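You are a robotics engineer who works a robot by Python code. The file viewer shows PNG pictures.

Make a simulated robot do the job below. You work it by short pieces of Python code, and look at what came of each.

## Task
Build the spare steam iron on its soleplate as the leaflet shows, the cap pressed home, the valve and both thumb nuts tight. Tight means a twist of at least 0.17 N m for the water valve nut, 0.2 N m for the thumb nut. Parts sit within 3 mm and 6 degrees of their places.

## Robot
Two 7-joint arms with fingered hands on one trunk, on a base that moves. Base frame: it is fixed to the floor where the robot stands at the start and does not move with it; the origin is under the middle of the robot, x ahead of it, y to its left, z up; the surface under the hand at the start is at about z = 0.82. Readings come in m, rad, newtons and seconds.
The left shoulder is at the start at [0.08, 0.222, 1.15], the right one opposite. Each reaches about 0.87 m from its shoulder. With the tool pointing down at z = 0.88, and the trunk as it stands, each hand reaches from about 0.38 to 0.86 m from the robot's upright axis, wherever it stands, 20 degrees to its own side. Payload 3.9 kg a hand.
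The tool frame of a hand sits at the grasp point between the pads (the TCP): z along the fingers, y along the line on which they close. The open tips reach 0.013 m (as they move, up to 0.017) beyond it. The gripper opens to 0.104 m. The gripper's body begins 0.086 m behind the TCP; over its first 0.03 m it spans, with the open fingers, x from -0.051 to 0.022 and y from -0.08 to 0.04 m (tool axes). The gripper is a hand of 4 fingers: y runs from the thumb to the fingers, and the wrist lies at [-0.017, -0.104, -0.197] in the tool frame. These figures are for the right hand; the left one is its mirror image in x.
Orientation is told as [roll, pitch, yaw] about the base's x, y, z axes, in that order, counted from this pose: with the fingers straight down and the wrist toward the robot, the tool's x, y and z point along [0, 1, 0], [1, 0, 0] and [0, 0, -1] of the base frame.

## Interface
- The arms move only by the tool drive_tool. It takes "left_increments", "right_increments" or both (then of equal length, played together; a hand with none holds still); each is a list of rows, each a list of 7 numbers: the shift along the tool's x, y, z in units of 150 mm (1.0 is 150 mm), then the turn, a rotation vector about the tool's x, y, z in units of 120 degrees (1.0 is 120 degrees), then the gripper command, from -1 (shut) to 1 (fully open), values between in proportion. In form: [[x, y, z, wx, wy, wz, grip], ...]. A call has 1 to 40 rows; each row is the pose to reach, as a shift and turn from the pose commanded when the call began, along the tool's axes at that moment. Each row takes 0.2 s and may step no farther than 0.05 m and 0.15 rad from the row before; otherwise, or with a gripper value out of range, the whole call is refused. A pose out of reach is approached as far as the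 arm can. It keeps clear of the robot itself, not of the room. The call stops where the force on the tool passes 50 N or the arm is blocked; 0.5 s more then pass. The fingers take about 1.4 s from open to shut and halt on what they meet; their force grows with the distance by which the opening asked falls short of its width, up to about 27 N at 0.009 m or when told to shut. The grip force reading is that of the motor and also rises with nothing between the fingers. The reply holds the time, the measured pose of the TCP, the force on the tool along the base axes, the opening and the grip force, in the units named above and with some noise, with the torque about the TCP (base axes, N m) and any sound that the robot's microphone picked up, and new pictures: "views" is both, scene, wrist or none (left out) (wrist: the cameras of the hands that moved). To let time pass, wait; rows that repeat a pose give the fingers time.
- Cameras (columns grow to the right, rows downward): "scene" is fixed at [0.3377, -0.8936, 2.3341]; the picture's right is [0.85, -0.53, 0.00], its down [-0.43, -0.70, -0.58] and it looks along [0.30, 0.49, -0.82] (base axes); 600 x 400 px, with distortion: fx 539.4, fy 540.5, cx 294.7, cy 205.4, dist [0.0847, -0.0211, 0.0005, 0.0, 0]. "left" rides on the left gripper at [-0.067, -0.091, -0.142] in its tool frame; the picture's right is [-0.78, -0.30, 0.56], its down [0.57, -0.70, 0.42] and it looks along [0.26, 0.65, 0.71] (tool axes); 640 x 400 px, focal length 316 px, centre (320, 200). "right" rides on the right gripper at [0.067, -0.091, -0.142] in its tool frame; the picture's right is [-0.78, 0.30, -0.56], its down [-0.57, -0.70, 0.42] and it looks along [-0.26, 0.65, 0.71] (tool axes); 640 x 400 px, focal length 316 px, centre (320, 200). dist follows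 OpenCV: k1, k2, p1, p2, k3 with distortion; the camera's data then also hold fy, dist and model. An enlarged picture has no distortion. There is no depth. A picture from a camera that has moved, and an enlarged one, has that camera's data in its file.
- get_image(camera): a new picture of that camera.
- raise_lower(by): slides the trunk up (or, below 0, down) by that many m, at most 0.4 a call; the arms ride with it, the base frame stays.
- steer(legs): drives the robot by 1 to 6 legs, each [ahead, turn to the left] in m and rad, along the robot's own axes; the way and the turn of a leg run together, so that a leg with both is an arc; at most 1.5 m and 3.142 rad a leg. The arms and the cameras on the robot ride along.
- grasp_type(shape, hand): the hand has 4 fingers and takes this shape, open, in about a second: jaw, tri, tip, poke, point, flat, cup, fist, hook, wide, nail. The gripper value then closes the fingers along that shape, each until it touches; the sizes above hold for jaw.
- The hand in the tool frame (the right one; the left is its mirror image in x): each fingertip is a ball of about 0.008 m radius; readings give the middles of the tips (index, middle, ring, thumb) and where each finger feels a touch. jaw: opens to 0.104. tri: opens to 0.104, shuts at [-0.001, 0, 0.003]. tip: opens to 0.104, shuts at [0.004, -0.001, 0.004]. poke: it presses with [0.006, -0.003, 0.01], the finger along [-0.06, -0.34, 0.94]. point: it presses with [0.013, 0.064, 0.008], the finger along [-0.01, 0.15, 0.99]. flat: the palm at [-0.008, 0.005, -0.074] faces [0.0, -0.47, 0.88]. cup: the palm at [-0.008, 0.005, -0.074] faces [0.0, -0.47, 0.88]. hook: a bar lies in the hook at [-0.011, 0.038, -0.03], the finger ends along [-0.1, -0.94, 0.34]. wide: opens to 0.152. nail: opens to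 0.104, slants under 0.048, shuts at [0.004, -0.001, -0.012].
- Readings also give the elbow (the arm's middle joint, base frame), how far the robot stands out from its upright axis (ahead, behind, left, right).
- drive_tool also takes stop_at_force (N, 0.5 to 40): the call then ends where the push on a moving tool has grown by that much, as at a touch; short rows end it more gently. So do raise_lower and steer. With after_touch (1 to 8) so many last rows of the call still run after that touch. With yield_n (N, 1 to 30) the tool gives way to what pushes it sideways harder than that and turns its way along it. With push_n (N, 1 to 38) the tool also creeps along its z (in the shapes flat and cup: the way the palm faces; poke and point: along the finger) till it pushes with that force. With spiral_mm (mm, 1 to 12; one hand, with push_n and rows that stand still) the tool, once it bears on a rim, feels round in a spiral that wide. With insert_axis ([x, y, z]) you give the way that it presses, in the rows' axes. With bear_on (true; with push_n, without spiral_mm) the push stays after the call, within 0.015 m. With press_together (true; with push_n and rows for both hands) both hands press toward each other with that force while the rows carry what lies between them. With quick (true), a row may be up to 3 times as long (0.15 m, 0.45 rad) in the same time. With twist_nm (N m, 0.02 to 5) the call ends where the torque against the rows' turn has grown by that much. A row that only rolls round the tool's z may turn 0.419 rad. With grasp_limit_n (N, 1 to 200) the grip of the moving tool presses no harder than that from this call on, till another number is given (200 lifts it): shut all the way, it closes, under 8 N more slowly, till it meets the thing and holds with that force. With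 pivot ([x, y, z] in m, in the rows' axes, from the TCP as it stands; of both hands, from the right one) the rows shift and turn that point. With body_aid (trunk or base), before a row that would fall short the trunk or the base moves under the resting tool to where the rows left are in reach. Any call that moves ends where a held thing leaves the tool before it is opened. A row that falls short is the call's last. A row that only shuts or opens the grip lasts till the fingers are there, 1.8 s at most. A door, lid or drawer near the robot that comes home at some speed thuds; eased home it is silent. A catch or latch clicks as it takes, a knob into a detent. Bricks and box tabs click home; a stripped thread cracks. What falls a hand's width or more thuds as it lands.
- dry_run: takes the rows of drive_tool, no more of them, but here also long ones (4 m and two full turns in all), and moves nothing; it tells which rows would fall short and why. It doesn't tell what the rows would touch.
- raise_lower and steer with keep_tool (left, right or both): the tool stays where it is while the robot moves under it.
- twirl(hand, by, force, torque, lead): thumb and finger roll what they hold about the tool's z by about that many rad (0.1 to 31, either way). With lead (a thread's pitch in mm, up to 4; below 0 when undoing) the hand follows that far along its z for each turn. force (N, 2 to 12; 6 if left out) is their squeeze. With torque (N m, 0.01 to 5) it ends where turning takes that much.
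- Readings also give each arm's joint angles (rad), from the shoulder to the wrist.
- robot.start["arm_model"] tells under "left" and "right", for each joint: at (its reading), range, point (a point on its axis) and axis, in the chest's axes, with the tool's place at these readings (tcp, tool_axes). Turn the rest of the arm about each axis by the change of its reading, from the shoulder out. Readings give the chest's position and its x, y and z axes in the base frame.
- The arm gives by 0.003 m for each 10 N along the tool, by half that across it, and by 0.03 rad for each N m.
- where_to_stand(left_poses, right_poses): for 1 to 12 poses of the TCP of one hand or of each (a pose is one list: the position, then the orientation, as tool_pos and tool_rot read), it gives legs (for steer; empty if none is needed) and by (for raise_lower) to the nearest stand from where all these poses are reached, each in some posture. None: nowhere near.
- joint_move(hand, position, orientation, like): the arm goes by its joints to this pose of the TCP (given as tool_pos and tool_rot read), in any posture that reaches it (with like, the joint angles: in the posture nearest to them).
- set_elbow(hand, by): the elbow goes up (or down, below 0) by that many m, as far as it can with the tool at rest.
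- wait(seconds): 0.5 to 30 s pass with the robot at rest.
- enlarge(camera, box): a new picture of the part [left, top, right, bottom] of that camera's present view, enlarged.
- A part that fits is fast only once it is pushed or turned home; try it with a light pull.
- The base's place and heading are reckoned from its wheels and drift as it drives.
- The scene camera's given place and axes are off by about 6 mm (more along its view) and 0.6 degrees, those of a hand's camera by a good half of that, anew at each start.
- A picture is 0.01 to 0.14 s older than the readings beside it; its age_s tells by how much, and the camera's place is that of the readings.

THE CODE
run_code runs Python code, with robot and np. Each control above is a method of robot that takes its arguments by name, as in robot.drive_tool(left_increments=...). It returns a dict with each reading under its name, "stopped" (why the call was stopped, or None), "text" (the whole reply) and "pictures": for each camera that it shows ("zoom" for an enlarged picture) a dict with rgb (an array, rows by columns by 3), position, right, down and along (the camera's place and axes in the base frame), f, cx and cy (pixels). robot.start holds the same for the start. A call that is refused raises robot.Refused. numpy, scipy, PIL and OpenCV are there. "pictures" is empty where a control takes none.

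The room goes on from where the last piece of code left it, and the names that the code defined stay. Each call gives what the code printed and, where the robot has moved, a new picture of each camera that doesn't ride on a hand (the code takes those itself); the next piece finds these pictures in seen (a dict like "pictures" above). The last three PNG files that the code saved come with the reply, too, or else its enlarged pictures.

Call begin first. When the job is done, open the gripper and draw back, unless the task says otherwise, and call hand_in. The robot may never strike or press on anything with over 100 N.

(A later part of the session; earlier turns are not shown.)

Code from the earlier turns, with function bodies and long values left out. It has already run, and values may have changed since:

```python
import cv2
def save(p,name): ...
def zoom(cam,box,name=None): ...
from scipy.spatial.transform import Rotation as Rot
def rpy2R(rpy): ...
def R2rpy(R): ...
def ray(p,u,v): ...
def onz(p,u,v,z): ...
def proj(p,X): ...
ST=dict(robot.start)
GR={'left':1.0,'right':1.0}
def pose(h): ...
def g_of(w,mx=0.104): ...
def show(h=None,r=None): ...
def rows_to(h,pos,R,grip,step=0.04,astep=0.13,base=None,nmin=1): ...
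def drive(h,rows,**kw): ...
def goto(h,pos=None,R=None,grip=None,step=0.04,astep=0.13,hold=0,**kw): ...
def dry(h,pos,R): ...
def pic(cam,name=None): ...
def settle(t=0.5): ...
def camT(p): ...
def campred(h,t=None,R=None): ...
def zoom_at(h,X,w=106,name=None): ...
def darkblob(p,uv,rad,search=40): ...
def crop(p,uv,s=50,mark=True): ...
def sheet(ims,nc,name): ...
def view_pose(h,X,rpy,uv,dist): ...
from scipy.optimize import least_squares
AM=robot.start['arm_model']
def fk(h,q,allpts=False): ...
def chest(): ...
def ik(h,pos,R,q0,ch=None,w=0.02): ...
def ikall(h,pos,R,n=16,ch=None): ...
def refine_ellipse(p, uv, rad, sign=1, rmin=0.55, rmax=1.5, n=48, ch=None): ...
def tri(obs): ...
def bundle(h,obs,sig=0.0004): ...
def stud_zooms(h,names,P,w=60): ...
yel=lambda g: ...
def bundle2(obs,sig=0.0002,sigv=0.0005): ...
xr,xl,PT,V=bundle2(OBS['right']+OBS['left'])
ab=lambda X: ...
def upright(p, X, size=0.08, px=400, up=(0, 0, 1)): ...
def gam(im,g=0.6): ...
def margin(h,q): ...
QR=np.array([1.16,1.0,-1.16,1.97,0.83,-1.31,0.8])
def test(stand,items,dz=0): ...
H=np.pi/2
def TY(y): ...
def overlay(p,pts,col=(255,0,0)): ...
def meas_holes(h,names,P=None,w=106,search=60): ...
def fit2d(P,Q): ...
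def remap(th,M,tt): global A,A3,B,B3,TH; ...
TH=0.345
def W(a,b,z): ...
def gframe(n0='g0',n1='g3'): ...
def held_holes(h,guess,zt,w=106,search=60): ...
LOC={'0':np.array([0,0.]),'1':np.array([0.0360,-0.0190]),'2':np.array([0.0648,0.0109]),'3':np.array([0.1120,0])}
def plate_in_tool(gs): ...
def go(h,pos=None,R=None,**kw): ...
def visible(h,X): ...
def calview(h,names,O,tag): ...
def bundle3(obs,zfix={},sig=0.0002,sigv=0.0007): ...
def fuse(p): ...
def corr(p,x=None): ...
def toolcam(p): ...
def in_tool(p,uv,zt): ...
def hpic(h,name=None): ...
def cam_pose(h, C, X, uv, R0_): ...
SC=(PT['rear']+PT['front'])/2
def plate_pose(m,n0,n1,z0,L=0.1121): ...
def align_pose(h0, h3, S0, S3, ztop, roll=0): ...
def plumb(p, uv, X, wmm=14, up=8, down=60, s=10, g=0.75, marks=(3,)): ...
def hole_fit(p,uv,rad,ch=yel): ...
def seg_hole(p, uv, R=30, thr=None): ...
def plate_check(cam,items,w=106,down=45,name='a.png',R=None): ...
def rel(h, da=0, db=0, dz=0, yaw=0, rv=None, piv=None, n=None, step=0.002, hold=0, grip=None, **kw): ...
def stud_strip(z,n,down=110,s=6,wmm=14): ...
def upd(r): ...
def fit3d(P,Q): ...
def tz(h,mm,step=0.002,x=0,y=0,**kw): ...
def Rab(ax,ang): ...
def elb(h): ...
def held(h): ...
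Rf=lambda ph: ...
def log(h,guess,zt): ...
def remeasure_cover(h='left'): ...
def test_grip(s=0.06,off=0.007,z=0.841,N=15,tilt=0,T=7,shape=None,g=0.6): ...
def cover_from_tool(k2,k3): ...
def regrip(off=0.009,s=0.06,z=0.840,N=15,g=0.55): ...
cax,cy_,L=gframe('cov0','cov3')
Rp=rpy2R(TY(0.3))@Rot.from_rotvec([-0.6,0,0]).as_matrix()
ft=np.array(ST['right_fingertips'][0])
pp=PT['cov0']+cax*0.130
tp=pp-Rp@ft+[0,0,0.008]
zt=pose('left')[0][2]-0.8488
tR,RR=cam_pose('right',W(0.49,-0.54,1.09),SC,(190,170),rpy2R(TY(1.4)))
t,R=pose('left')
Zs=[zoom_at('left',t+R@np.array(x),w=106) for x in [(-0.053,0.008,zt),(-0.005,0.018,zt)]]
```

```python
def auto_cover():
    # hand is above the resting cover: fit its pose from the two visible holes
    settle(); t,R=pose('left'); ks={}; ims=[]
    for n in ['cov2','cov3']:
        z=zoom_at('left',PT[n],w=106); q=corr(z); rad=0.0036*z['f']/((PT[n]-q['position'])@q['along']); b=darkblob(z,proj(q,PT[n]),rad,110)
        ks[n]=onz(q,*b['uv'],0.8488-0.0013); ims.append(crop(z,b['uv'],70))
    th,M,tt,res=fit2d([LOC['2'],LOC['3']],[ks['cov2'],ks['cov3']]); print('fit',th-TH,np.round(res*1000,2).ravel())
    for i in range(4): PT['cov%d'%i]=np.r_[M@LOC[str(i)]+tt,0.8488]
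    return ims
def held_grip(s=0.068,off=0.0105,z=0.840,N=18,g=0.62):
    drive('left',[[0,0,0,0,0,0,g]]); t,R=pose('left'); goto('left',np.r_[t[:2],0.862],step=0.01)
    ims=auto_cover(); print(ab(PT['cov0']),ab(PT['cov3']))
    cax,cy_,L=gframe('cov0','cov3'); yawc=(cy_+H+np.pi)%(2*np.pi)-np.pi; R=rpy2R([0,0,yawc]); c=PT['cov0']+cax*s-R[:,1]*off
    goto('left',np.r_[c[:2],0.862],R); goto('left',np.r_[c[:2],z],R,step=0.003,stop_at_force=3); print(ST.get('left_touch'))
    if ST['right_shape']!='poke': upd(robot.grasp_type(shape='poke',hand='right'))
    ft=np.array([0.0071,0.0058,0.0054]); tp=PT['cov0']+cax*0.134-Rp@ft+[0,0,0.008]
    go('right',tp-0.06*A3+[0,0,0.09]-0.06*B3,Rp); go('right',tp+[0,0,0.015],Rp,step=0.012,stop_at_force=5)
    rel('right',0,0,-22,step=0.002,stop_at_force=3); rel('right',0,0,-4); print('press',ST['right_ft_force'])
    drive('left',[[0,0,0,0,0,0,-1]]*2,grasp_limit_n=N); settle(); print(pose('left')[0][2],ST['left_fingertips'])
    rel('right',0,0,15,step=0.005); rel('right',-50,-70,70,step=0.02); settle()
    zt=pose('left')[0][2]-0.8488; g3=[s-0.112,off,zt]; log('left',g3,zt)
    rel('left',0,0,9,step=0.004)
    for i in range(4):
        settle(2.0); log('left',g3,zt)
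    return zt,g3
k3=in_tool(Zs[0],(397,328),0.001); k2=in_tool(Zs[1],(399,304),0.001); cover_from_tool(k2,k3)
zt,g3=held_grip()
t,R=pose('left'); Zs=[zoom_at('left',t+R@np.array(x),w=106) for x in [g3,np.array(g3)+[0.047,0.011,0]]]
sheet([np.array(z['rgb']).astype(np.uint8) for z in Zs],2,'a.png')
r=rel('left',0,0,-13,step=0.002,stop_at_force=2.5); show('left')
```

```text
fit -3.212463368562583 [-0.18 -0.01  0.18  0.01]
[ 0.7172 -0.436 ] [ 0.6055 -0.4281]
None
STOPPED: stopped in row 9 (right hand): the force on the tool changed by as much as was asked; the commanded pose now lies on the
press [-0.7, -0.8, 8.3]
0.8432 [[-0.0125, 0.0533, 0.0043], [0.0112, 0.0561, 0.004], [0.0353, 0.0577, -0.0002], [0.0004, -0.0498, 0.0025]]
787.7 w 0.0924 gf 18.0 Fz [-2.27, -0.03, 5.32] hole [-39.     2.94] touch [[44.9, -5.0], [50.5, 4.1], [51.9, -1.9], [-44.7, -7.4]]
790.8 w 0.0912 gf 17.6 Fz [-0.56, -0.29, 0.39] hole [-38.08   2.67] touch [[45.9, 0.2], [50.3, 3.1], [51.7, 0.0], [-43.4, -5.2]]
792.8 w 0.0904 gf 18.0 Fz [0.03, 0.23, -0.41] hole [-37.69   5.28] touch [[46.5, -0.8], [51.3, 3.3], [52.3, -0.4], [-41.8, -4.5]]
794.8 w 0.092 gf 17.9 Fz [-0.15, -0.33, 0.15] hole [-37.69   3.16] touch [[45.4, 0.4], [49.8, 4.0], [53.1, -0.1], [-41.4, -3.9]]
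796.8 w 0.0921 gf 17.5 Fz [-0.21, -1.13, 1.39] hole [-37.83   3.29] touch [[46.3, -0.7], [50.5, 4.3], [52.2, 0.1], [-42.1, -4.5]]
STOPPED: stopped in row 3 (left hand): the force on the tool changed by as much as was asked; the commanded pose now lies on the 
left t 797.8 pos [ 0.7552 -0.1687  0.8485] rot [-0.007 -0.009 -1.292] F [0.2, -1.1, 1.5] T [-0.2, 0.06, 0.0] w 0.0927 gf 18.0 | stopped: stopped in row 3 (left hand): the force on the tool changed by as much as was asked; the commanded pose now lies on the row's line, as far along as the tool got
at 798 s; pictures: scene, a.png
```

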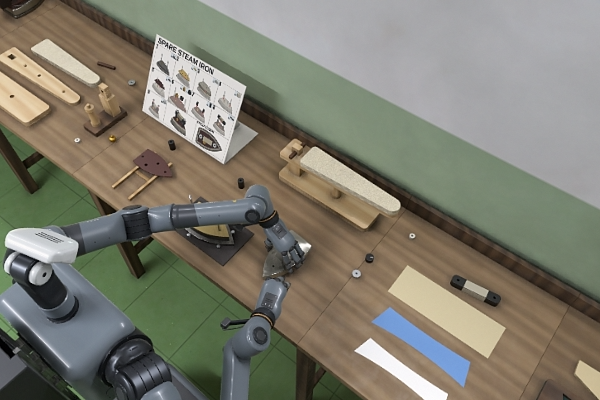

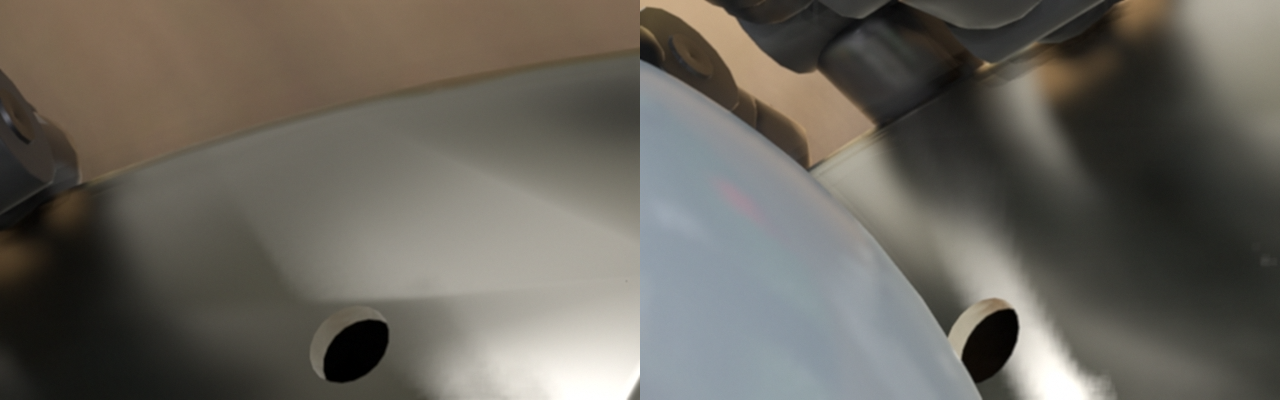

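```python
go('right',W(0.56,-0.80,1.05),TY(0.7)); upd(robot.grasp_type(shape='tip',hand='right')); GR['right']=1.0
k3=in_tool(Zs[0],(349,344),-0.001); k2=in_tool(Zs[1],(343,340),-0.001); th=cover_from_tool(k2,k3); print(th-TH)
drive('left',[[0,0,0,0,0,0,0.62]]); t,R=pose('left'); goto('left',np.r_[t[:2],0.862],step=0.01); ims=auto_cover()
cax,cy_,L=gframe('cov0','cov3'); yawc=(cy_+H+np.pi)%(2*np.pi)-np.pi; R=rpy2R([0,0,yawc]); c=PT['cov0']+cax*0.05-R[:,1]*0.003
goto('left',np.r_[c[:2],0.862],R); goto('left',np.r_[c[:2],0.840],R,step=0.003,stop_at_force=3)
drive('left',[[0,0,0,0,0,0,-1]]*2,grasp_limit_n=8); settle(); print(ST.get('left_touch'),ST['left_ft_force'])
t,R=pose('left'); rel('left',0,0,2)
go('left',W(0.635,-0.475,t[2]+0.002),rpy2R([0,0,yawc+0.3]),step=0.006,astep=0.05); print(held('left'))
go('left',W(0.62,-0.485,t[2]+0.002),TY(0),step=0.006,astep=0.06); print(held('left'),ST['left_joint angles']); show('left')
rel('left',0,0,-2); drive('left',[[0,0,0,0,0,0,0.62]]); rel('left',0,0,45,step=0.01); settle(); p=hpic('left','a.png')
```

```text
OFF by 0.004061325750307148 0.0030589676467697815 n about the tool's z of: [3.142, -0.349]
trunk travel left (down, up): [-0.603, 0.337]
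robot x, y, heading: [0.1408, -0.23, 0.316]
stands out: [0.675, 0.241, 0.289, 0.65]
chest position: [0.1407, -0.2288, 1.1482]
chest axes: [[0.9502, 0.3115, 0.0], [-0.3115, 0.9502, -0.0002], [-0.0001, 0.0002, 1.0]]
-3.201361221582681
fit -3.20041762578973 [-0.2  -0.01  0.2   0.01]
[[-0.0111, 0.047, -0.0075], [0.0112, 0.0475, 0.0041], [0.0335, 0.0479, -0.0001], [0.0002, -0.0515, -0.0069]] [0.0, -1.5, 1.7]
True
True [1.077, -0.059, -1.157, 1.189, 0.323, -1.466, 1.415]
left t 818.8 pos [ 0.7505 -0.2372  0.843 ] rot [-0.009  0.     0.354] F [-0.4, 0.8, 2.1] T [-0.07, 0.09, -0.06] w 0.0999 gf 8.1 | stopped: None
at 824 s; pictures: scene, a.png
```

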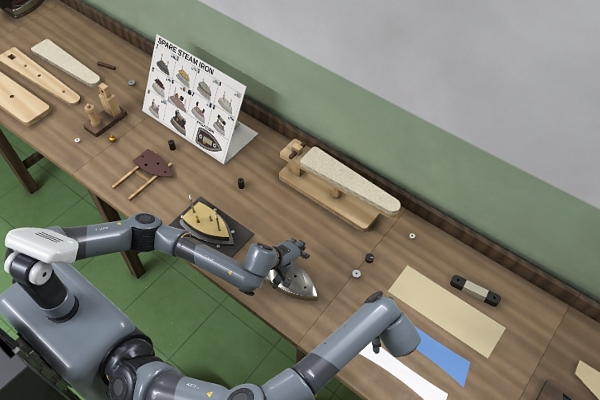

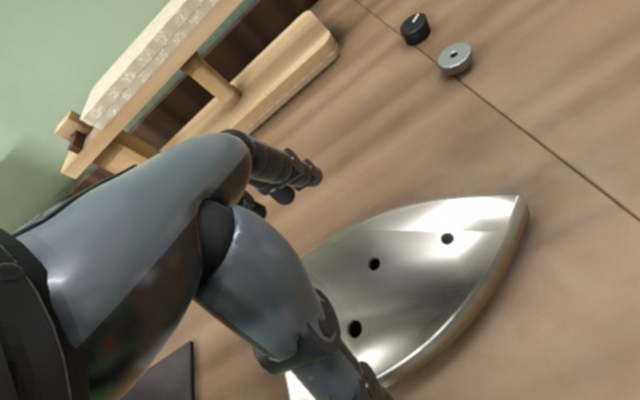

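```python
go('left',W(0.62,-0.33,1.03),TY(-0.3),step=0.02); upd(robot.grasp_type(shape='tip',hand='left')); GR['left']=1.0
drive('left',[[0,0,0,0,0,0,g_of(0.040)]],grasp_limit_n=200); drive('right',[[0,0,0,0,0,0,g_of(0.032)]],grasp_limit_n=200)
q=corr(p); k={n:onz(q,*uv,0.8488) for n,uv in [('1',(354,329)),('2',(374,264)),('3',(447,239))]}
th,M,tt,res=fit2d([LOC[n] for n in k],list(k.values()))
for i in range(4): PT['cov%d'%i]=np.r_[M@LOC[str(i)]+tt,0.8488]
t,R=view_pose('right',(PT['cov0']+PT['cov3'])/2,TY(0.5),(150,260),0.30); print(ab(t),t[2]); go('right',t+[0,0,0.03]-0.05*B3,R); settle(1)
m,ims=meas_holes('right',['cov0','cov1','cov2','cov3']); sheet(ims,4,'b.png')
th,M,tt,res=fit2d([LOC[n[-1]] for n in m],[m[n][2] for n in m]); print(th-TH,res*1000)
for i in range(4): PT['cov%d'%i]=np.r_[M@LOC[str(i)]+tt,0.8488]
print(ab(PT['cov0']),ab(PT['cov3']),ST['left_fingertips'],ST['right_fingertips']); hpic('right','a.png')
```

```text
[ 0.6554 -0.5583] 0.9916585074789117
-1.5784396869260868 [[ 0.1738 -0.4117]
 [-0.004  -0.1764]
 [ 0.0878  0.201 ]
 [-0.2577  0.387 ]]
[ 0.6187 -0.4337] [ 0.6179 -0.5457] [[-0.0094, 0.0258, 0.0041], [0.011, -0.0033, -0.0461], [0.0292, -0.0067, -0.0544], [0.0007, -0.029, 0.0031]] [[0.0096, 0.0226, 0.0035], [-0.0099, -0.0039, -0.0469], [-0.0303, -0.0074, -0.0545], [-0.0004, -0.0254, 0.0034]]
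at 835 s; pictures: scene, b.png, a.png
```

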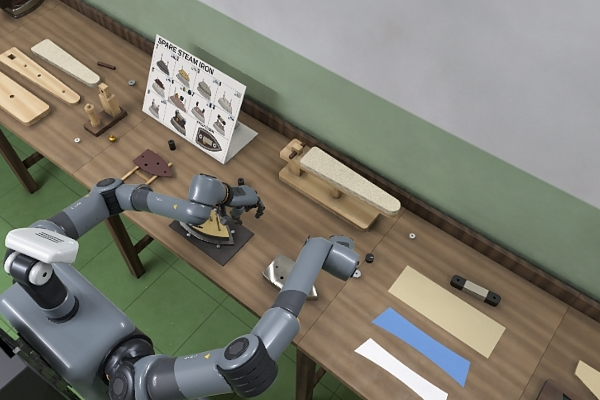

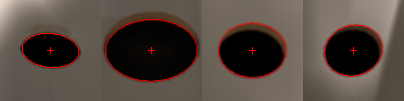

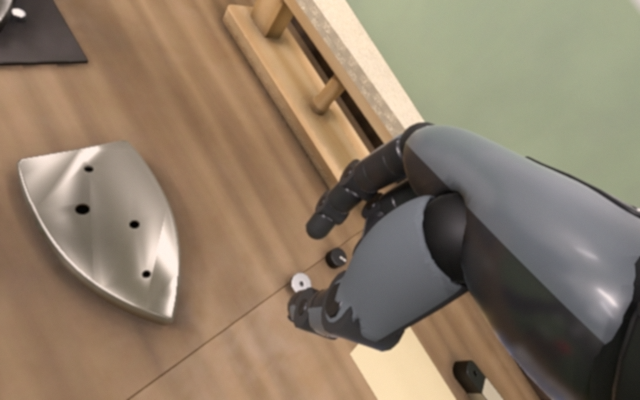

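```python
cax,cy_,L=gframe('cov0','cov3'); cY=np.cross([0,0,1],cax)
def two_ball(h,mid,across,zdir):
    I=np.array(ST[h+'_fingertips'][0]); T=np.array(ST[h+'_fingertips'][3]); e=(I-T)/np.linalg.norm(I-T); z=np.array([0,0,1.])-e*e[2]; z/=np.linalg.norm(z)
    Tm=np.stack([e,z,np.cross(e,z)],1); Wm=np.stack([across,zdir,np.cross(across,zdir)],1); R=Wm@Tm.T
    return mid-R@(I+T)/2,R
tl=np.radians(15); dn=np.array([0,0,-1.]); base=np.r_[PT['cov0'][:2],0.8365]
tLq,RLq=two_ball('left',base+cax*(-0.0225-0.0085-0.006),cY,dn*np.cos(tl)+cax*np.sin(tl))
tRq,RRq=two_ball('right',base+cax*(0.140+0.008),cY,dn*np.cos(tl)-cax*np.sin(tl))
print(ab(tLq),tLq[2],R2rpy(RLq)-[0,0,TH],ab(tRq),tRq[2],R2rpy(RRq)-[0,0,TH])
go('right',tRq+[0,0,0.08]-0.02*B3,RRq); go('right',tRq+[0,0,0.03],RRq,step=0.015)
go('left',tLq+[0,0,0.12],RLq,step=0.02); go('left',tLq+[0,0,0.03],RLq,step=0.015,stop_at_force=5); print(elb('left'),ST['left_joint angles'],ST['right_joint angles'])
go('right',tRq,RRq,step=0.003,stop_at_force=3); go('left',tLq,RLq,step=0.003,stop_at_force=3); settle(); show(); print(ST.get('left_touch'),ST.get('right_touch'))
hpic('left','a.png'); hpic('right','b.png')
```

```text
[ 0.6198 -0.3914] 0.8388081057185279 [-0.2607  0.0299  0.1731] [ 0.618  -0.5872] 0.8385938444631957 [ 0.2569  0.0509 -0.2067]
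[ 0.3783 -0.0264  0.9816] [0.878, 0.298, -1.075, 1.691, 0.298, -1.501, 1.632] [-1.169, 2.391, 0.585, 1.902, 0.843, -0.232, 1.765]
Traceback (most recent call last):
  File "code109", line 13, in <module>
    go('right',tRq,RRq,step=0.003,stop_at_force=3); go('left',tLq,RLq,step=0.003,stop_at_force=3); settle(); show(); print(ST.get('left_touch'),ST.get('right_touch'))
    ~~^^^^^^^^^^^^^^^^^^^^^^^^^^^^^^^^^^^^^^^^^^^^
  File "code48", line 9, in go
    if not d.startswith('every row'): raise RuntimeError(d)
                                      ^^^^^^^^^^^^^^^^^^^^^
RuntimeError: right hand would fall short: row 1 (row 1: joint 1 at its end (1 is at the shoulder); short by 0.005 m and 0.0 rad; another posture of the arm reaches the last pose; with body_aid the robot looks for a place from which the rows are in reach)
right fingertips at the last pose, as now bent (base frame): [[0.805, -0.322, 0.836], [0.785, -0.357, 0.881], [0.785, -0.378, 0.884], [0.759, -0.338, 0.837]]
at 844 s; pictures: scene
```

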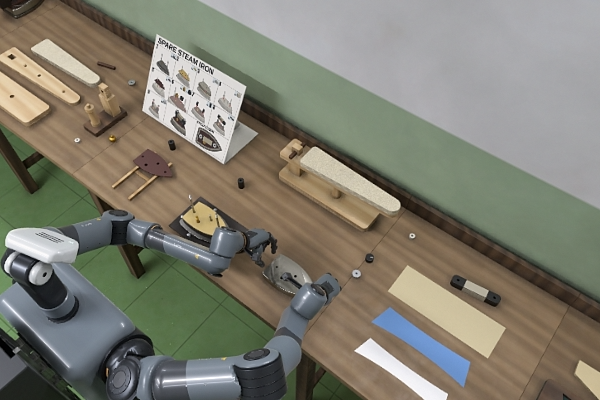

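```python
print(elb('right'))
r=upd(robot.set_elbow(hand='right',by=-0.22)); print(r['stopped'],elb('right'),ST['right_joint angles']); show('right')
def both_rows(ds,step=0.02):
    rows={'left':[],'right':[]}; cur=np.zeros(3)
    for d in ds:
        d=(d[0]*A3+d[1]*B3+np.array([0,0,d[2]]))/1000; n=max(1,int(np.ceil(np.linalg.norm(d)/step-1e-6)))
        for i in range(1,n+1):
            for h in rows: rows[h].append([float(x) for x in list(pose(h)[1].T@(cur+d*i/n)/0.15)+[0,0,0,GR[h]]])
        cur=cur+d
    return rows
rows=both_rows([(0,0,-30),(0,0,155),(-14,335,0),(0,0,-140)],0.04)
print(robot.dry_run(left_increments=rows['left'],right_increments=rows['right'])['text'])
```

```text
[ 0.2421 -0.7084  1.2706]
None [ 0.2421 -0.7084  1.2706] [-1.169, 2.391, 0.585, 1.902, 0.843, -0.232, 1.765]
right t 844.1 pos [ 0.7832 -0.335   0.8675] rot [0.264 0.052 0.149] F [1.3, -0.2, 0.0] T [0.02, 0.01, -0.03] w 0.0292 gf 0.0 | stopped: None
right hand would fall short: row 1, 6, 7, 8, 9, 10, 11, 12, 13, 14, 15, 16, 17, 18 (row 1: joint 1 at its end (1 is at the shoulder); short by 0.007 m and 0.0 rad; the last pose is in reach with the trunk moved by 0.1 m; with body_aid the robot looks for a place from which the rows are in reach)
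left fingertips at the last pose, as now bent (base frame): [[0.615, 0.163, 0.85], [0.574, 0.176, 0.894], [0.56, 0.192, 0.897], [0.562, 0.142, 0.85]]
right fingertips at the last pose, as now bent (base frame): [[0.673, -0.013, 0.848], [0.654, -0.048, 0.893], [0.654, -0.069, 0.896], [0.627, -0.029, 0.849]]
at 844 s; pictures: scene
```

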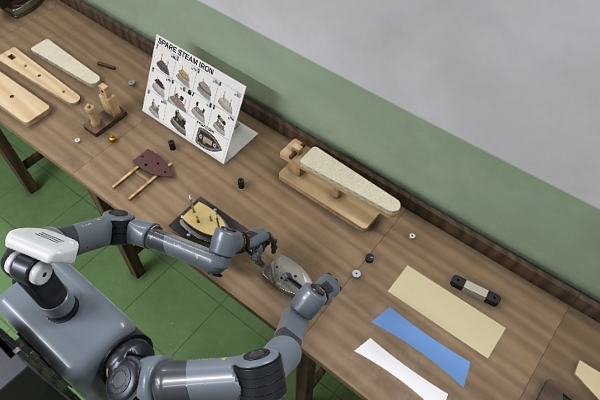

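```python
print(dry('right',W(0.62,-0.72,1.08),RRq)[:200])
goto('right',tRq+[0,0,0.07],RRq,step=0.02); goto('right',W(0.62,-0.74,1.08),RRq); show('right'); print(ST['right_joint angles'])
tgt=W(0.64,-0.74,1.10); q,e1,e2=ik('right',tgt,RRq,QR); print(q,e1,e2)
```

```text
every row is in reach
right fingertips at the last pose, as now bent (base frame): [[0.853, -0.445, 1.078], [0.833, -0.48, 1.123], [0.833, -0.5, 1.126], [0.807, -0.461, 1.079]]
right t 846.8 pos [ 0.8373 -0.4759  1.0783] rot [0.253 0.049 0.148] F [-0.3, -0.2, 0.4] T [-0.01, -0.01, -0.02] w 0.0292 gf 0.0 | stopped: None
[-0.595, 2.135, 0.56, 1.611, 2.1, -0.822, 0.403]
[ 0.8018  1.6402 -0.5128  1.6273  1.6731 -1.1748  0.5235] 4.333475156341164e-06 2.1679960539538442e-05
at 847 s; pictures: scene
```

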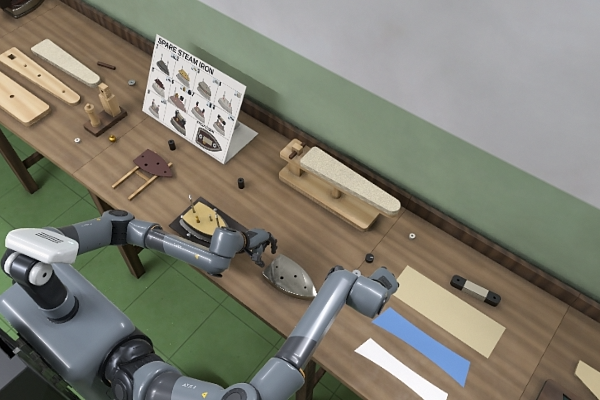

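```python
def ik2(h,pos,R,q0,j2,ch=None):
    c,Rc=ch if ch is not None else chest(); p=Rc.T@(np.array(pos)-c); Rr=Rc.T@R; rg=np.array(AM[h]['range'])
    def f(q):
        t,Rt=fk(h,q); return np.r_[(t-p)*10,Rot.from_matrix(Rr.T@Rt).as_rotvec()*2,0.1*(q[1]-j2)]
    s=least_squares(f,np.clip(q0,rg[:,0]+1e-3,rg[:,1]-1e-3),bounds=(rg[:,0],rg[:,1])); return s.x
q=ik2('right',tgt,RRq,QR,1.2); print(q)
r=upd(robot.joint_move(hand='right',position=[float(x) for x in tgt],orientation=[float(x) for x in R2rpy(RRq)],like=[float(x) for x in q])); print(r['stopped'],ST['right_joint angles'],elb('right'))
go('right',tRq+[0,0,0.08]-0.02*B3,RRq); go('right',tRq+[0,0,0.03],RRq,step=0.015); print(ST['right_joint angles'],elb('right'))
rows=both_rows([(0,0,-30),(0,0,155),(-14,335,0),(0,0,-140)],0.04)
print(robot.dry_run(left_increments=rows['left'],right_increments=rows['right'])['text'])
```

```text
[ 0.6119  1.2     0.0388  1.6039  1.2457 -1.5592  0.4792]
None [0.586, 1.358, -0.08, 1.618, 1.393, -1.415, 0.517] [ 0.2184 -0.7619  1.1326]
[0.218, 1.101, -0.346, 1.997, 0.836, -1.084, 0.913] [ 0.1802 -0.7402  1.0253]
every row is in reach
left fingertips at the last pose, as now bent (base frame): [[0.615, 0.163, 0.85], [0.574, 0.176, 0.894], [0.56, 0.192, 0.897], [0.562, 0.142, 0.85]]
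right fingertips at the last pose, as now bent (base frame): [[0.676, -0.013, 0.85], [0.656, -0.048, 0.895], [0.657, -0.069, 0.898], [0.63, -0.029, 0.851]]
at 853 s; pictures: scene
```

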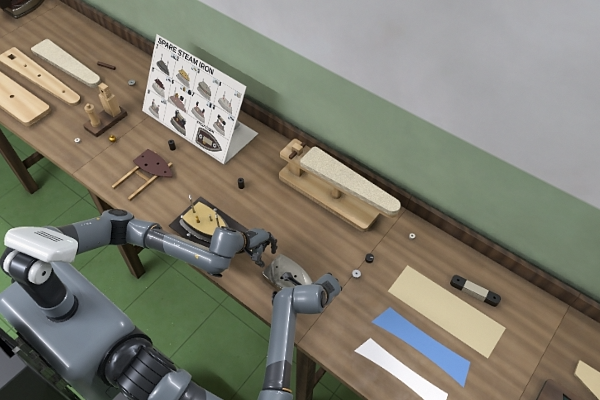

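```python
go('right',tRq,RRq,step=0.003,stop_at_force=3); go('left',tLq,RLq,step=0.003,stop_at_force=3); settle(); show(); print(ST.get('left_touch'),ST.get('right_touch'))
def balls(h):
    t,R=pose(h); return [t+R@np.array(ST[h+'_fingertips'][i]) for i in (0,3)]
for h in ['left','right']: print([np.round([(b-PT['cov0'])@cax,(b-PT['cov0'])@cY,b[2]],4) for b in balls(h)])
hpic('left','a.png'); hpic('right','b.png')
```

```text
left t 857.9 pos [ 0.7172 -0.1499  0.8397] rot [-0.259  0.033  0.524] F [-0.4, 0.4, 0.3] T [0.02, 0.01, 0.01] w 0.0402 gf 0.1 | stopped: None
right t 857.9 pos [ 0.7834 -0.3353  0.8396] rot [0.258 0.05  0.151] F [-0.3, -0.8, 0.8] T [-0.01, 0.03, 0.03] w 0.0292 gf 0.1 | stopped: None
None None
[array([-0.0388,  0.029 ,  0.8377]), array([-0.0383, -0.0275,  0.8375])]
[array([0.1478, 0.0242, 0.8375]), array([ 0.1479, -0.0248,  0.8375])]
at 858 s; pictures: scene, a.png, b.png
```

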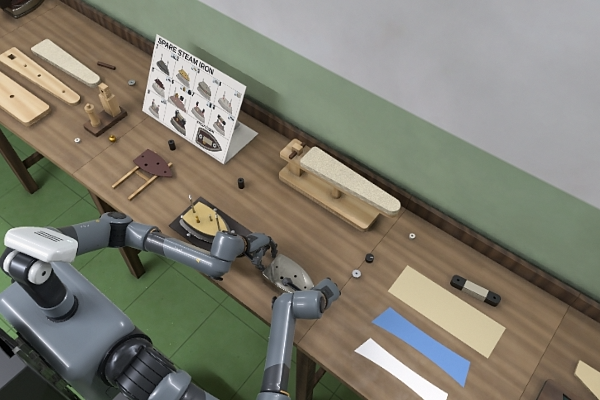

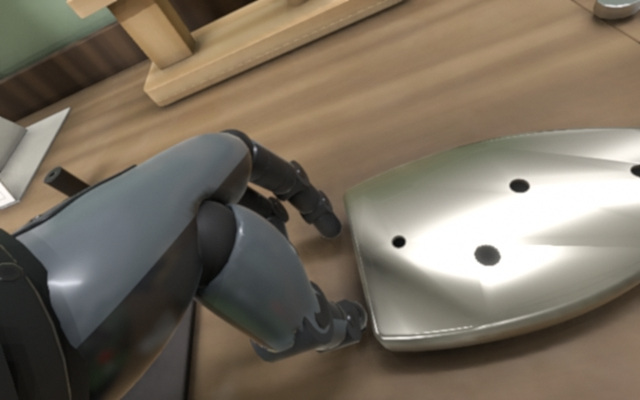

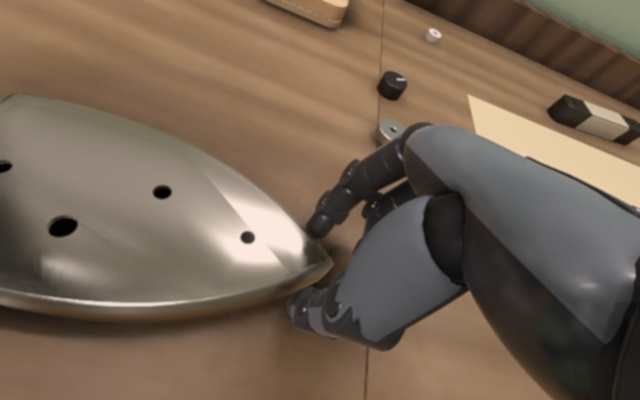

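```python
def both(dl,dr=None,step=0.004,n=None,hold=0,yl=0,yr=0,**kw):
    if dr is None: dr=dl
    D={'left':dl,'right':dr}; Y={'left':yl,'right':yr}; rows={}
    V={h:(D[h][0]*A3+D[h][1]*B3+np.array([0,0,D[h][2]]))/1000 for h in D}
    if n is None: n=max(1,int(np.ceil(max(np.linalg.norm(v) for v in V.values())/step-1e-6)))
    for h in D:
        R=pose(h)[1]; rows[h]=[[float(x) for x in list(R.T@V[h]*i/n/0.15)+list(R.T@np.array([0,0,Y[h]])*i/n/np.radians(120))+[GR[h]]] for i in list(range(1,n+1))+[n]*hold]
    r=upd(robot.drive_tool(left_increments=rows['left'],right_increments=rows['right'],**kw))
    if r['stopped']: print('STOPPED:',r['stopped'][:130])
    return r
def flog():
    s=str(ST['time'])
    for h in ['left','right']:
        F=np.array(ST.get(h+'_mean force') or ST[h+'_ft_force']); s+=' | %s F(a,b,z) %s w %.4f gf %.1f touch %s'%(h[0],np.round([F@A3,F@B3,F[2]],1),ST[h+'_grip_width'],ST[h+'_finger_force'],[None if c is None else np.round(np.array(c)*1000).astype(int).tolist() for c in [ST.get(h+'_touch',[None]*4)[i] for i in (0,3)]])
    print(s)
_u=upd
def upd(r):
    for k in ['left_mean force','right_mean force']: ST.pop(k,None)
    return _u(r)
both((0,0,-2)); both((0,-5,0),(0,5,0),hold=3); flog()
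for i in range(9):
    both((0,-1,0),(0,1.5,0),hold=4); flog()
    if np.array(ST['left_mean force'])@B3>11: break
print(ST['left_fingertips'],ST['right_fingertips'])
hpic('left','a.png'); hpic('right','b.png')
```

```text
859.7 | l F(a,b,z) [-0.   0.7  0.2] w 0.0402 gf 0.1 touch [None, [-7, -30, 5]] | r F(a,b,z) [-0.2  0.  -0.3] w 0.0292 gf 0.0 touch [None, None]
860.8 | l F(a,b,z) [-0.4  0.6 -0. ] w 0.0412 gf 0.1 touch [None, [-8, -30, 5]] | r F(a,b,z) [-0.1  0.1 -0.1] w 0.0292 gf 0.0 touch [None, None]
862.0 | l F(a,b,z) [-0.2  1.2  0.1] w 0.0405 gf 0.0 touch [None, [-7, -30, 4]] | r F(a,b,z) [-0.2 -0.8 -0.4] w 0.0330 gf 0.1 touch [[11, 18, 5], [6, -19, 4]]
863.4 | l F(a,b,z) [-0.7  2.3 -0.1] w 0.0393 gf 0.1 touch [[-16, 26, 7], [-6, -30, 4]] | r F(a,b,z) [ 0.6 -2.4  0. ] w 0.0339 gf 8.5 touch [[11, 18, 5], [5, -19, 4]]
864.9 | l F(a,b,z) [-0.4  4.7 -0.2] w 0.0396 gf 0.0 touch [[-16, 26, 6], [-6, -31, 6]] | r F(a,b,z) [ 0.7 -4.8  0.3] w 0.0334 gf 5.3 touch [[10, 19, 6], [4, -19, 4]]
866.4 | l F(a,b,z) [-0.8  6.2  0.7] w 0.0401 gf 0.1 touch [[-15, 24, 7], [-5, -31, 8]] | r F(a,b,z) [ 1.  -6.   0.3] w 0.0328 gf 6.8 touch [[10, 19, 5], [4, -20, 4]]
867.9 | l F(a,b,z) [-0.9  8.  -0.2] w 0.0414 gf 0.1 touch [[-15, 25, 6], [-5, -32, 8]] | r F(a,b,z) [ 0.9 -8.6  0.5] w 0.0349 gf 8.8 touch [[11, 18, 4], [4, -19, 4]]
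869.4 | l F(a,b,z) [-1.6 11.5  0.3] w 0.0407 gf 0.0 touch [[-15, 27, 6], [-4, -32, 9]] | r F(a,b,z) [  1.4 -11.3   0.3] w 0.0339 gf 5.4 touch [[10, 20, 4], [3, -20, 3]]
[[-0.0091, 0.0268, 0.004], [0.011, -0.0033, -0.0461], [0.0292, -0.0067, -0.0544], [0.0005, -0.0284, 0.0029]] [[0.0094, 0.0244, 0.0043], [-0.0106, -0.0021, -0.0562], [-0.0302, -0.0052, -0.0635], [-0.0007, -0.022, 0.0017]]
at 869 s; pictures: scene, a.png, b.png
```

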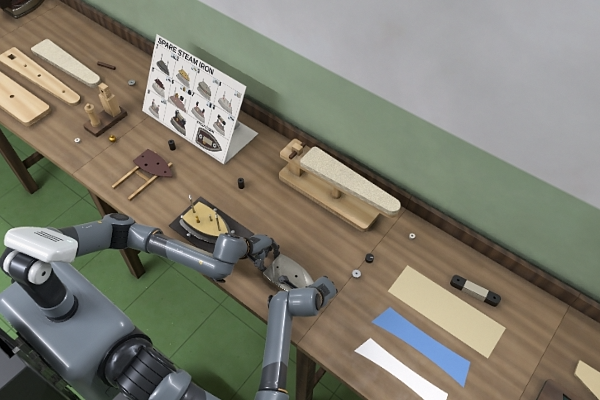

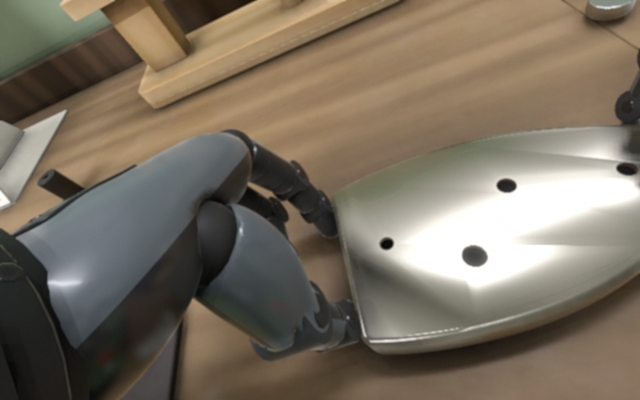

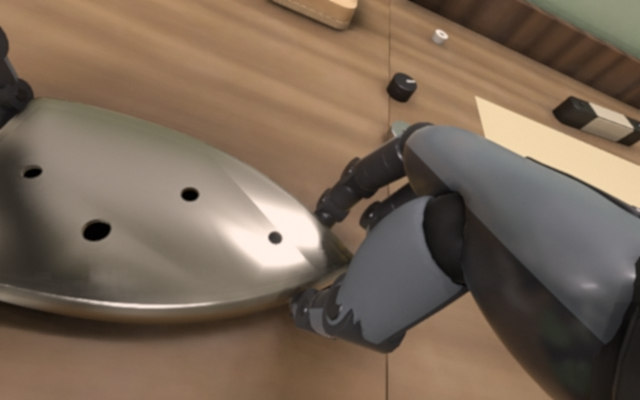

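```python
both((0,-1,0),(0,1,0),hold=2)
def holepx(h,n,uv):
    w=106; l=int(np.clip(uv[0]-53,0,534)); t_=int(np.clip(uv[1]-33,0,334)); z=zoom(h,[l,t_,l+106,t_+66]); z['hand']=h; z['tcp']=pose(h)
    k=z['f']/315.5; g=((uv[0]-320)*k+z['cx'],(uv[1]-200)*k+z['cy']); b=darkblob(z,g,38,80)
    return z,(b['uv']-[z['cx'],z['cy']])/k+[320,200]
def clog():
    flog(); print('    holes px',holepx('left',0,(387,244))[1].round(2),holepx('right',3,(275,238))[1].round(2))
settle(); clog()
both((0,0,10),step=0.003)
for i in range(3): settle(3); clog()
for i in range(3):
    both((0,0,20),n=1); both((0,40,0),n=2); both((0,-40,0),n=2); both((0,0,-20),n=1); settle(1); clog()
    if not (held('left') and held('right')): break
hpic('left','a.png'); hpic('right','b.png')
```

```text
871.0 | l F(a,b,z) [-1.  12.9  1.9] w 0.0388 gf 0.1 touch [[-16, 26, 6], [-4, -32, 10]] | r F(a,b,z) [  1.2 -12.3   0.4] w 0.0344 gf 5.7 touch [[11, 21, 5], [3, -20, 3]]
    holes px [387.46 244.37] [275.7  237.57]
875.3 | l F(a,b,z) [-1.8 10.9 -0.7] w 0.0405 gf 0.0 touch [[-15, 26, 7], [-6, -30, 7]] | r F(a,b,z) [  1.7 -11.   -0.8] w 0.0348 gf 8.0 touch [[11, 21, 5], [4, -20, 4]]
    holes px [387.54 244.01] [277.8  237.71]
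878.3 | l F(a,b,z) [-1.3 11.1 -0.9] w 0.0347 gf 0.1 touch [[-14, 25, 9], [-5, -31, 7]] | r F(a,b,z) [  1.2 -10.9  -0.8] w 0.0342 gf 5.3 touch [[10, 21, 5], [4, -20, 3]]
    holes px [387.78 245.02] [277.62 238.24]
881.3 | l F(a,b,z) [-1.2 10.9 -0.8] w 0.0401 gf 0.1 touch [[-15, 26, 6], [-5, -31, 6]] | r F(a,b,z) [  1.4 -11.   -0.9] w 0.0343 gf 5.9 touch [[11, 20, 6], [4, -20, 4]]
    holes px [387.76 244.96] [277.88 238.5 ]
885.4 | l F(a,b,z) [-0.9 11.7 -1.3] w 0.0391 gf 0.0 touch [[-13, 28, 9], [-6, -30, 6]] | r F(a,b,z) [  0.8 -11.7  -0.4] w 0.0343 gf 6.5 touch [[11, 21, 6], [3, -21, 4]]
    holes px [387.3  244.92] [277.84 239.43]
889.4 | l F(a,b,z) [-1.6 10.9 -0.7] w 0.0358 gf 0.1 touch [[-14, 25, 7], [-5, -31, 6]] | r F(a,b,z) [  1.5 -10.5  -0.6] w 0.0341 gf 6.1 touch [[11, 20, 5], [5, -20, 4]]
    holes px [387.78 246.35] [277.58 238.6 ]
893.6 | l F(a,b,z) [-1.4 10.4 -0.6] w 0.0415 gf 0.1 touch [[-17, 26, 6], [-5, -31, 8]] | r F(a,b,z) [  1.7 -10.1  -0.7] w 0.0342 gf 6.3 touch [[11, 21, 4], [4, -20, 4]]
    holes px [388.53 245.23] [278.6  238.43]
at 894 s; pictures: scene, a.png, b.png
```

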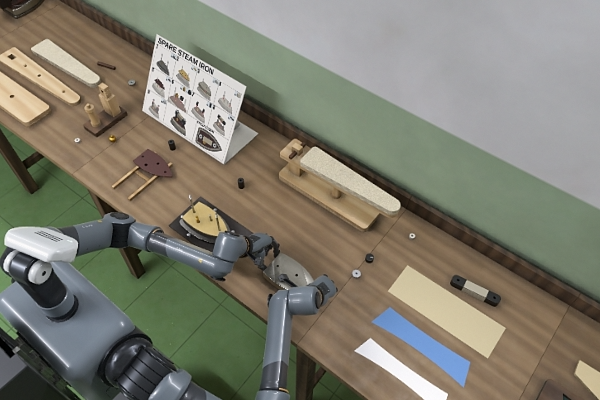

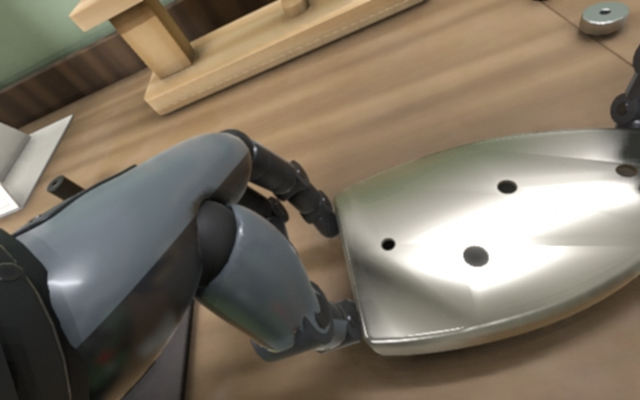

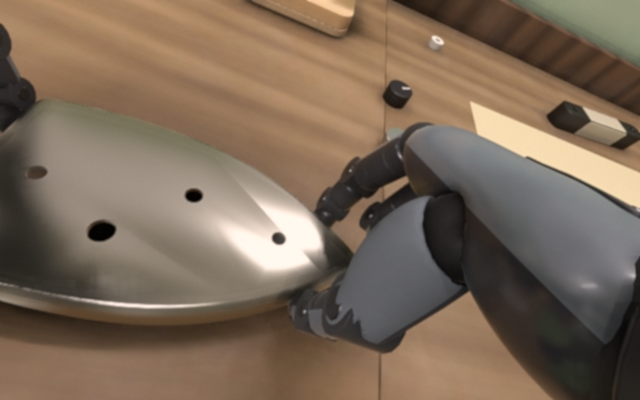

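```python
def topup(target=13):
    settle(0.6); F=(np.array(ST['left_mean force'])-np.array(ST['right_mean force']))@B3/2; d=float(np.clip((target-F)/0.9,-3,3))
    if abs(d)>0.8: both((0,-d/2,0),(0,d/2,0))
    flog(); return F
topup()
def ok(): return held('left') and held('right') and not ST['stopped']
both((0,0,70),step=0.012); topup()
if ok(): both((0,0,72),step=0.012); topup()
zl=zoom_at('left',PT['cov0']+[0,0,0.152],w=200); zr=zoom_at('right',PT['cov3']+[0,0,0.152],w=200)
d=PT['rear']-PT['cov0']
if ok(): both((0,d@B3*500,0),step=0.015); topup()
if ok(): both((d@A3*1000,d@B3*500,0),step=0.015); topup()
show(); pl=hpic('left','a.png'); pr=hpic('right','b.png')
```

```text
894.8 | l F(a,b,z) [-1.6 12.  -0.8] w 0.0385 gf 0.0 touch [[-16, 26, 9], [-5, -31, 7]] | r F(a,b,z) [  2.3 -12.9   0.2] w 0.0341 gf 7.1 touch [[11, 22, 5], [3, -20, 5]]
897.1 | l F(a,b,z) [-1.3 12.9 -1.1] w 0.0403 gf 0.0 touch [[-15, 27, 9], [-5, -30, 8]] | r F(a,b,z) [  1.  -13.   -0.3] w 0.0347 gf 9.4 touch [[11, 21, 5], [2, -20, 4]]
900.1 | l F(a,b,z) [-0.2 13.  -0.8] w 0.0363 gf 0.1 touch [[-14, 26, 10], [-4, -26, 4]] | r F(a,b,z) [ -1.  -13.2  -0.6] w 0.0337 gf 6.8 touch [[11, 20, 5], [3, -22, 4]]
903.6 | l F(a,b,z) [ 0.5 12.2 -0.9] w 0.0361 gf 0.6 touch [[-13, 24, 11], [-3, -27, 2]] | r F(a,b,z) [ -0.6 -12.6  -0.8] w 0.0352 gf 12.4 touch [[12, 21, 4], [4, -20, 4]]
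907.1 | l F(a,b,z) [ 0.2 13.  -1. ] w 0.0361 gf 0.6 touch [[-14, 25, 9], [-2, -27, 3]] | r F(a,b,z) [  0.1 -13.3  -0.6] w 0.0353 gf 10.5 touch [[10, 21, 5], [4, -21, 4]]
left t 907.1 pos [0.5949 0.1508 0.9881] rot [-0.256  0.031  0.538] F [-4.8, 12.8, -1.3] T [0.03, 0.0, 0.01] w 0.0361 gf 0.6 | stopped: None
right t 907.1 pos [ 0.6442 -0.0148  0.9892] rot [0.252 0.046 0.136] F [4.7, -12.4, -1.6] T [-0.03, -0.04, -0.1] w 0.0353 gf 10.5 | stopped: None
at 907 s; pictures: scene, a.png, b.png
```

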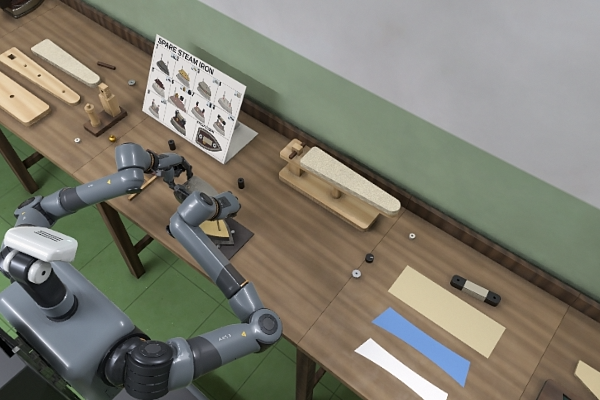

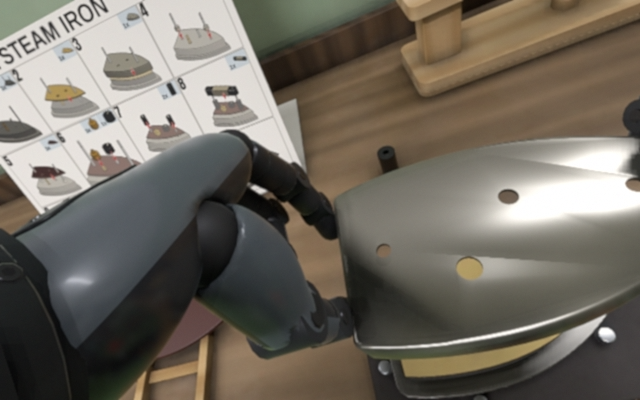

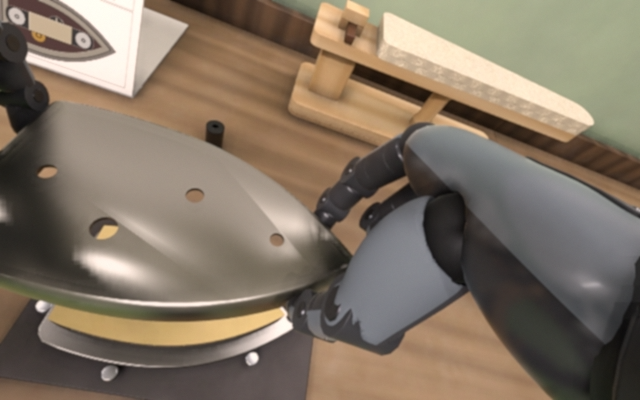

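```python
both((0,0,-22),step=0.004,stop_at_force=4); topup()
def grab(h,uv,w=106):
    hh=w*400//640; l=int(np.clip(uv[0]-w//2,0,640-w)); t_=int(np.clip(uv[1]-hh//2,0,400-hh)); z=zoom(h,[l,t_,l+w,t_+hh]); z['hand']=h; z['tcp']=pose(h)
    k=z['f']/315.5; return z,np.array([(uv[0]-320)*k+z['cx'],(uv[1]-200)*k+z['cy']])
def tiles(items,s=80,nc=5,name='a.png',g=0.8):
    ims=[]
    for z,uv in items:
        uv=np.round(uv); im=gam(crop(z,uv,s,mark=False),g).copy()
        for k in range(-s//20*20,s+1,20):
            if abs(k)<=s: im[s+k,:6]=[255,0,0]; im[:6,s+k]=[255,0,0]; im[s+k,-6:]=[255,0,0]; im[-6:,s+k]=[255,0,0]
        im[s,s]=[255,0,0]; ims.append(cv2.resize(im,None,fx=2,fy=2,interpolation=cv2.INTER_CUBIC))
    sheet(ims,nc,name)
IT={}
for k,uv in {'L0':(383,250),'L1':(469,267),'L2':(508,197)}.items(): IT[k]=grab('left',uv)
for k,uv in {'R0':(47,172),'R1':(104,228),'R2':(195,195),'R3':(277,239)}.items(): IT[k]=grab('right',uv)
for h,ns in [('left',['p2','p4']),('right',['p3','p4'])]:
    for n in ns:
        X=np.r_[PT[n][:2],0.8352]; z=zoom_at(h,X); IT[h[0].upper()+n]=(z,proj(corr(z),X))
print(list(IT)); tiles(IT.values(),nc=4); hpic('left','b.png'); hpic('right','c.png')
```

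```text
909.5 | l F(a,b,z) [ 0.8 11.9 -1.3] w 0.0361 gf 0.4 touch [[-14, 25, 8], [-2, -27, 3]] | r F(a,b,z) [ -1.  -12.7   0. ] w 0.0357 gf 11.0 touch [[11, 20, 5], [4, -21, 4]]
['L0', 'L1', 'L2', 'R0', 'R1', 'R2', 'R3', 'Lp2', 'Lp4', 'Rp3', 'Rp4']
at 910 s; pictures: scene, a.png, b.png, c.png
```

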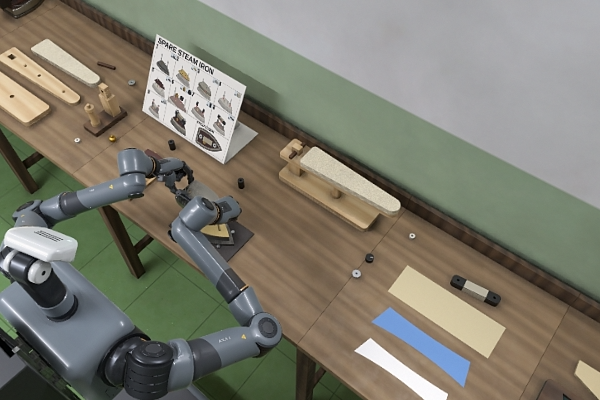

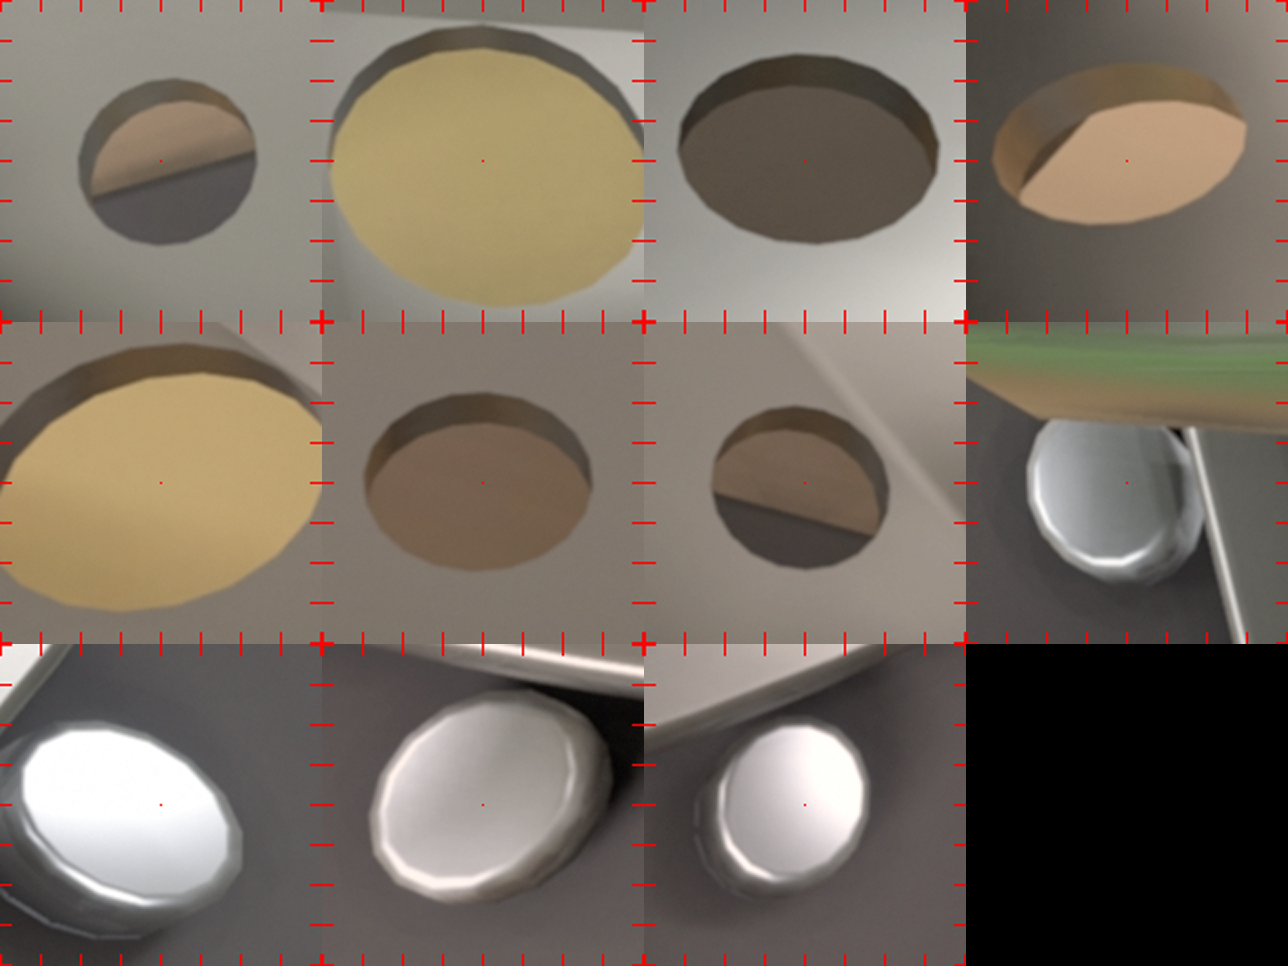

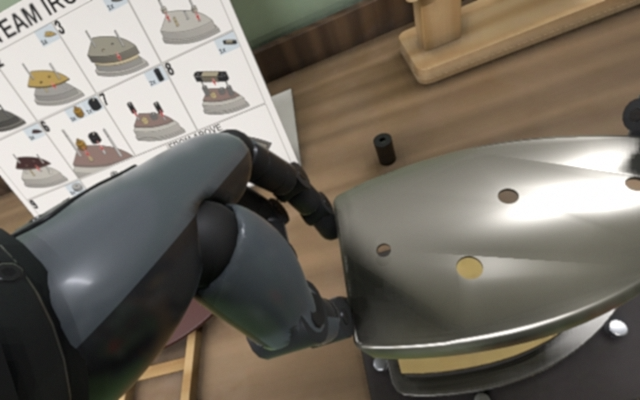

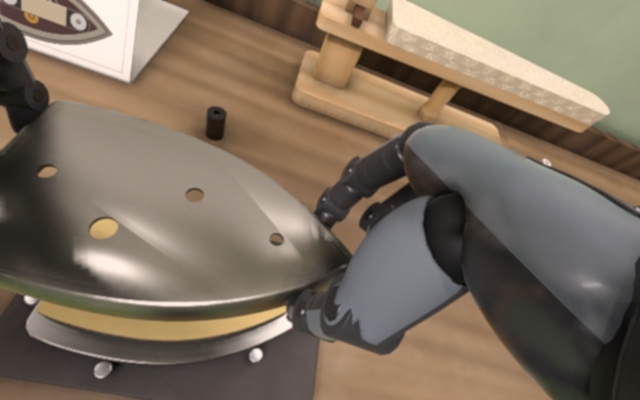

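```python
def solve_cover(IT,off):
    UV={k:np.round(IT[k][1])+off[k] for k in off}; sh={}
    for h in 'LR':
        d=[np.r_[PT[k[1:]][:2],0.8352]-onz(corr(IT[k][0]),*UV[k],0.8352) for k in off if k[0]==h and k[1]=='p']; print(h,'pin shifts',[np.round(ab(x)*1000,2) for x in d]); sh[h]=np.mean(d,0)
    def cam(k): q=corr(IT[k][0]); q['position']=q['position']+sh[k[0]]; return q
    ks=[k for k in off if k[1]!='p']
    def model(x): 
        R=Rot.from_rotvec(x[3:6]).as_matrix()@np.stack([-B3,A3,[0,0,1]],1); return {n:PT['rear']+x[:3]+R@np.r_[LOC[n],0] for n in LOC}
    def f(x):
        P=model(x); r=[]
        for k in ks:
            o,d=ray(cam(k),*UV[k]); r+=list(np.cross(P[k[1]]-o,d)*1000)
        return r
    s=least_squares(f,np.r_[0,0,0.012,0,0,0],x_scale=0.001); P=model(s.x); print('rms mm',np.std(s.fun),'rot a,b,z',s.x[3:]@A3,s.x[3:]@B3,s.x[5])
    print('rear: stud-hole (a,b) mm',np.round(ab(PT['rear']-P['0'])*1000,2),'top above stud',round((P['0'][2]-0.9585)*1000,1)); print('front:',np.round(ab(PT['front']-P['3'])*1000,2),round((P['3'][2]-0.9585)*1000,1))
    return P
off={'L0':(3.2,0.3),'L1':(4,2.3),'L2':(2,-6),'R0':(-4,-8.5),'R1':(-3,-3),'R2':(-2.5,-0.8),'R3':(-2.5,2.2),'Lp2':(-10.5,1),'Lp4':(-18,3),'Rp3':(-3,-7.5),'Rp4':(-3.5,-2)}
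P=solve_cover(IT,off)
```

```text
L pin shifts [array([-0.17, -1.44]), array([-0.11, -1.88])]
R pin shifts [array([-0.72, -0.69]), array([-0.16, -0.47])]
rms mm 0.2297444263652088 rot a,b,z -0.038549105618488566 -0.019099910981924526 -0.050209828136548194
rear: stud-hole (a,b) mm [-3.62  0.64] top above stud 15.8
front: [1.89 0.53] 20.1
at 910 s; pictures: none, as the robot has not moved
```

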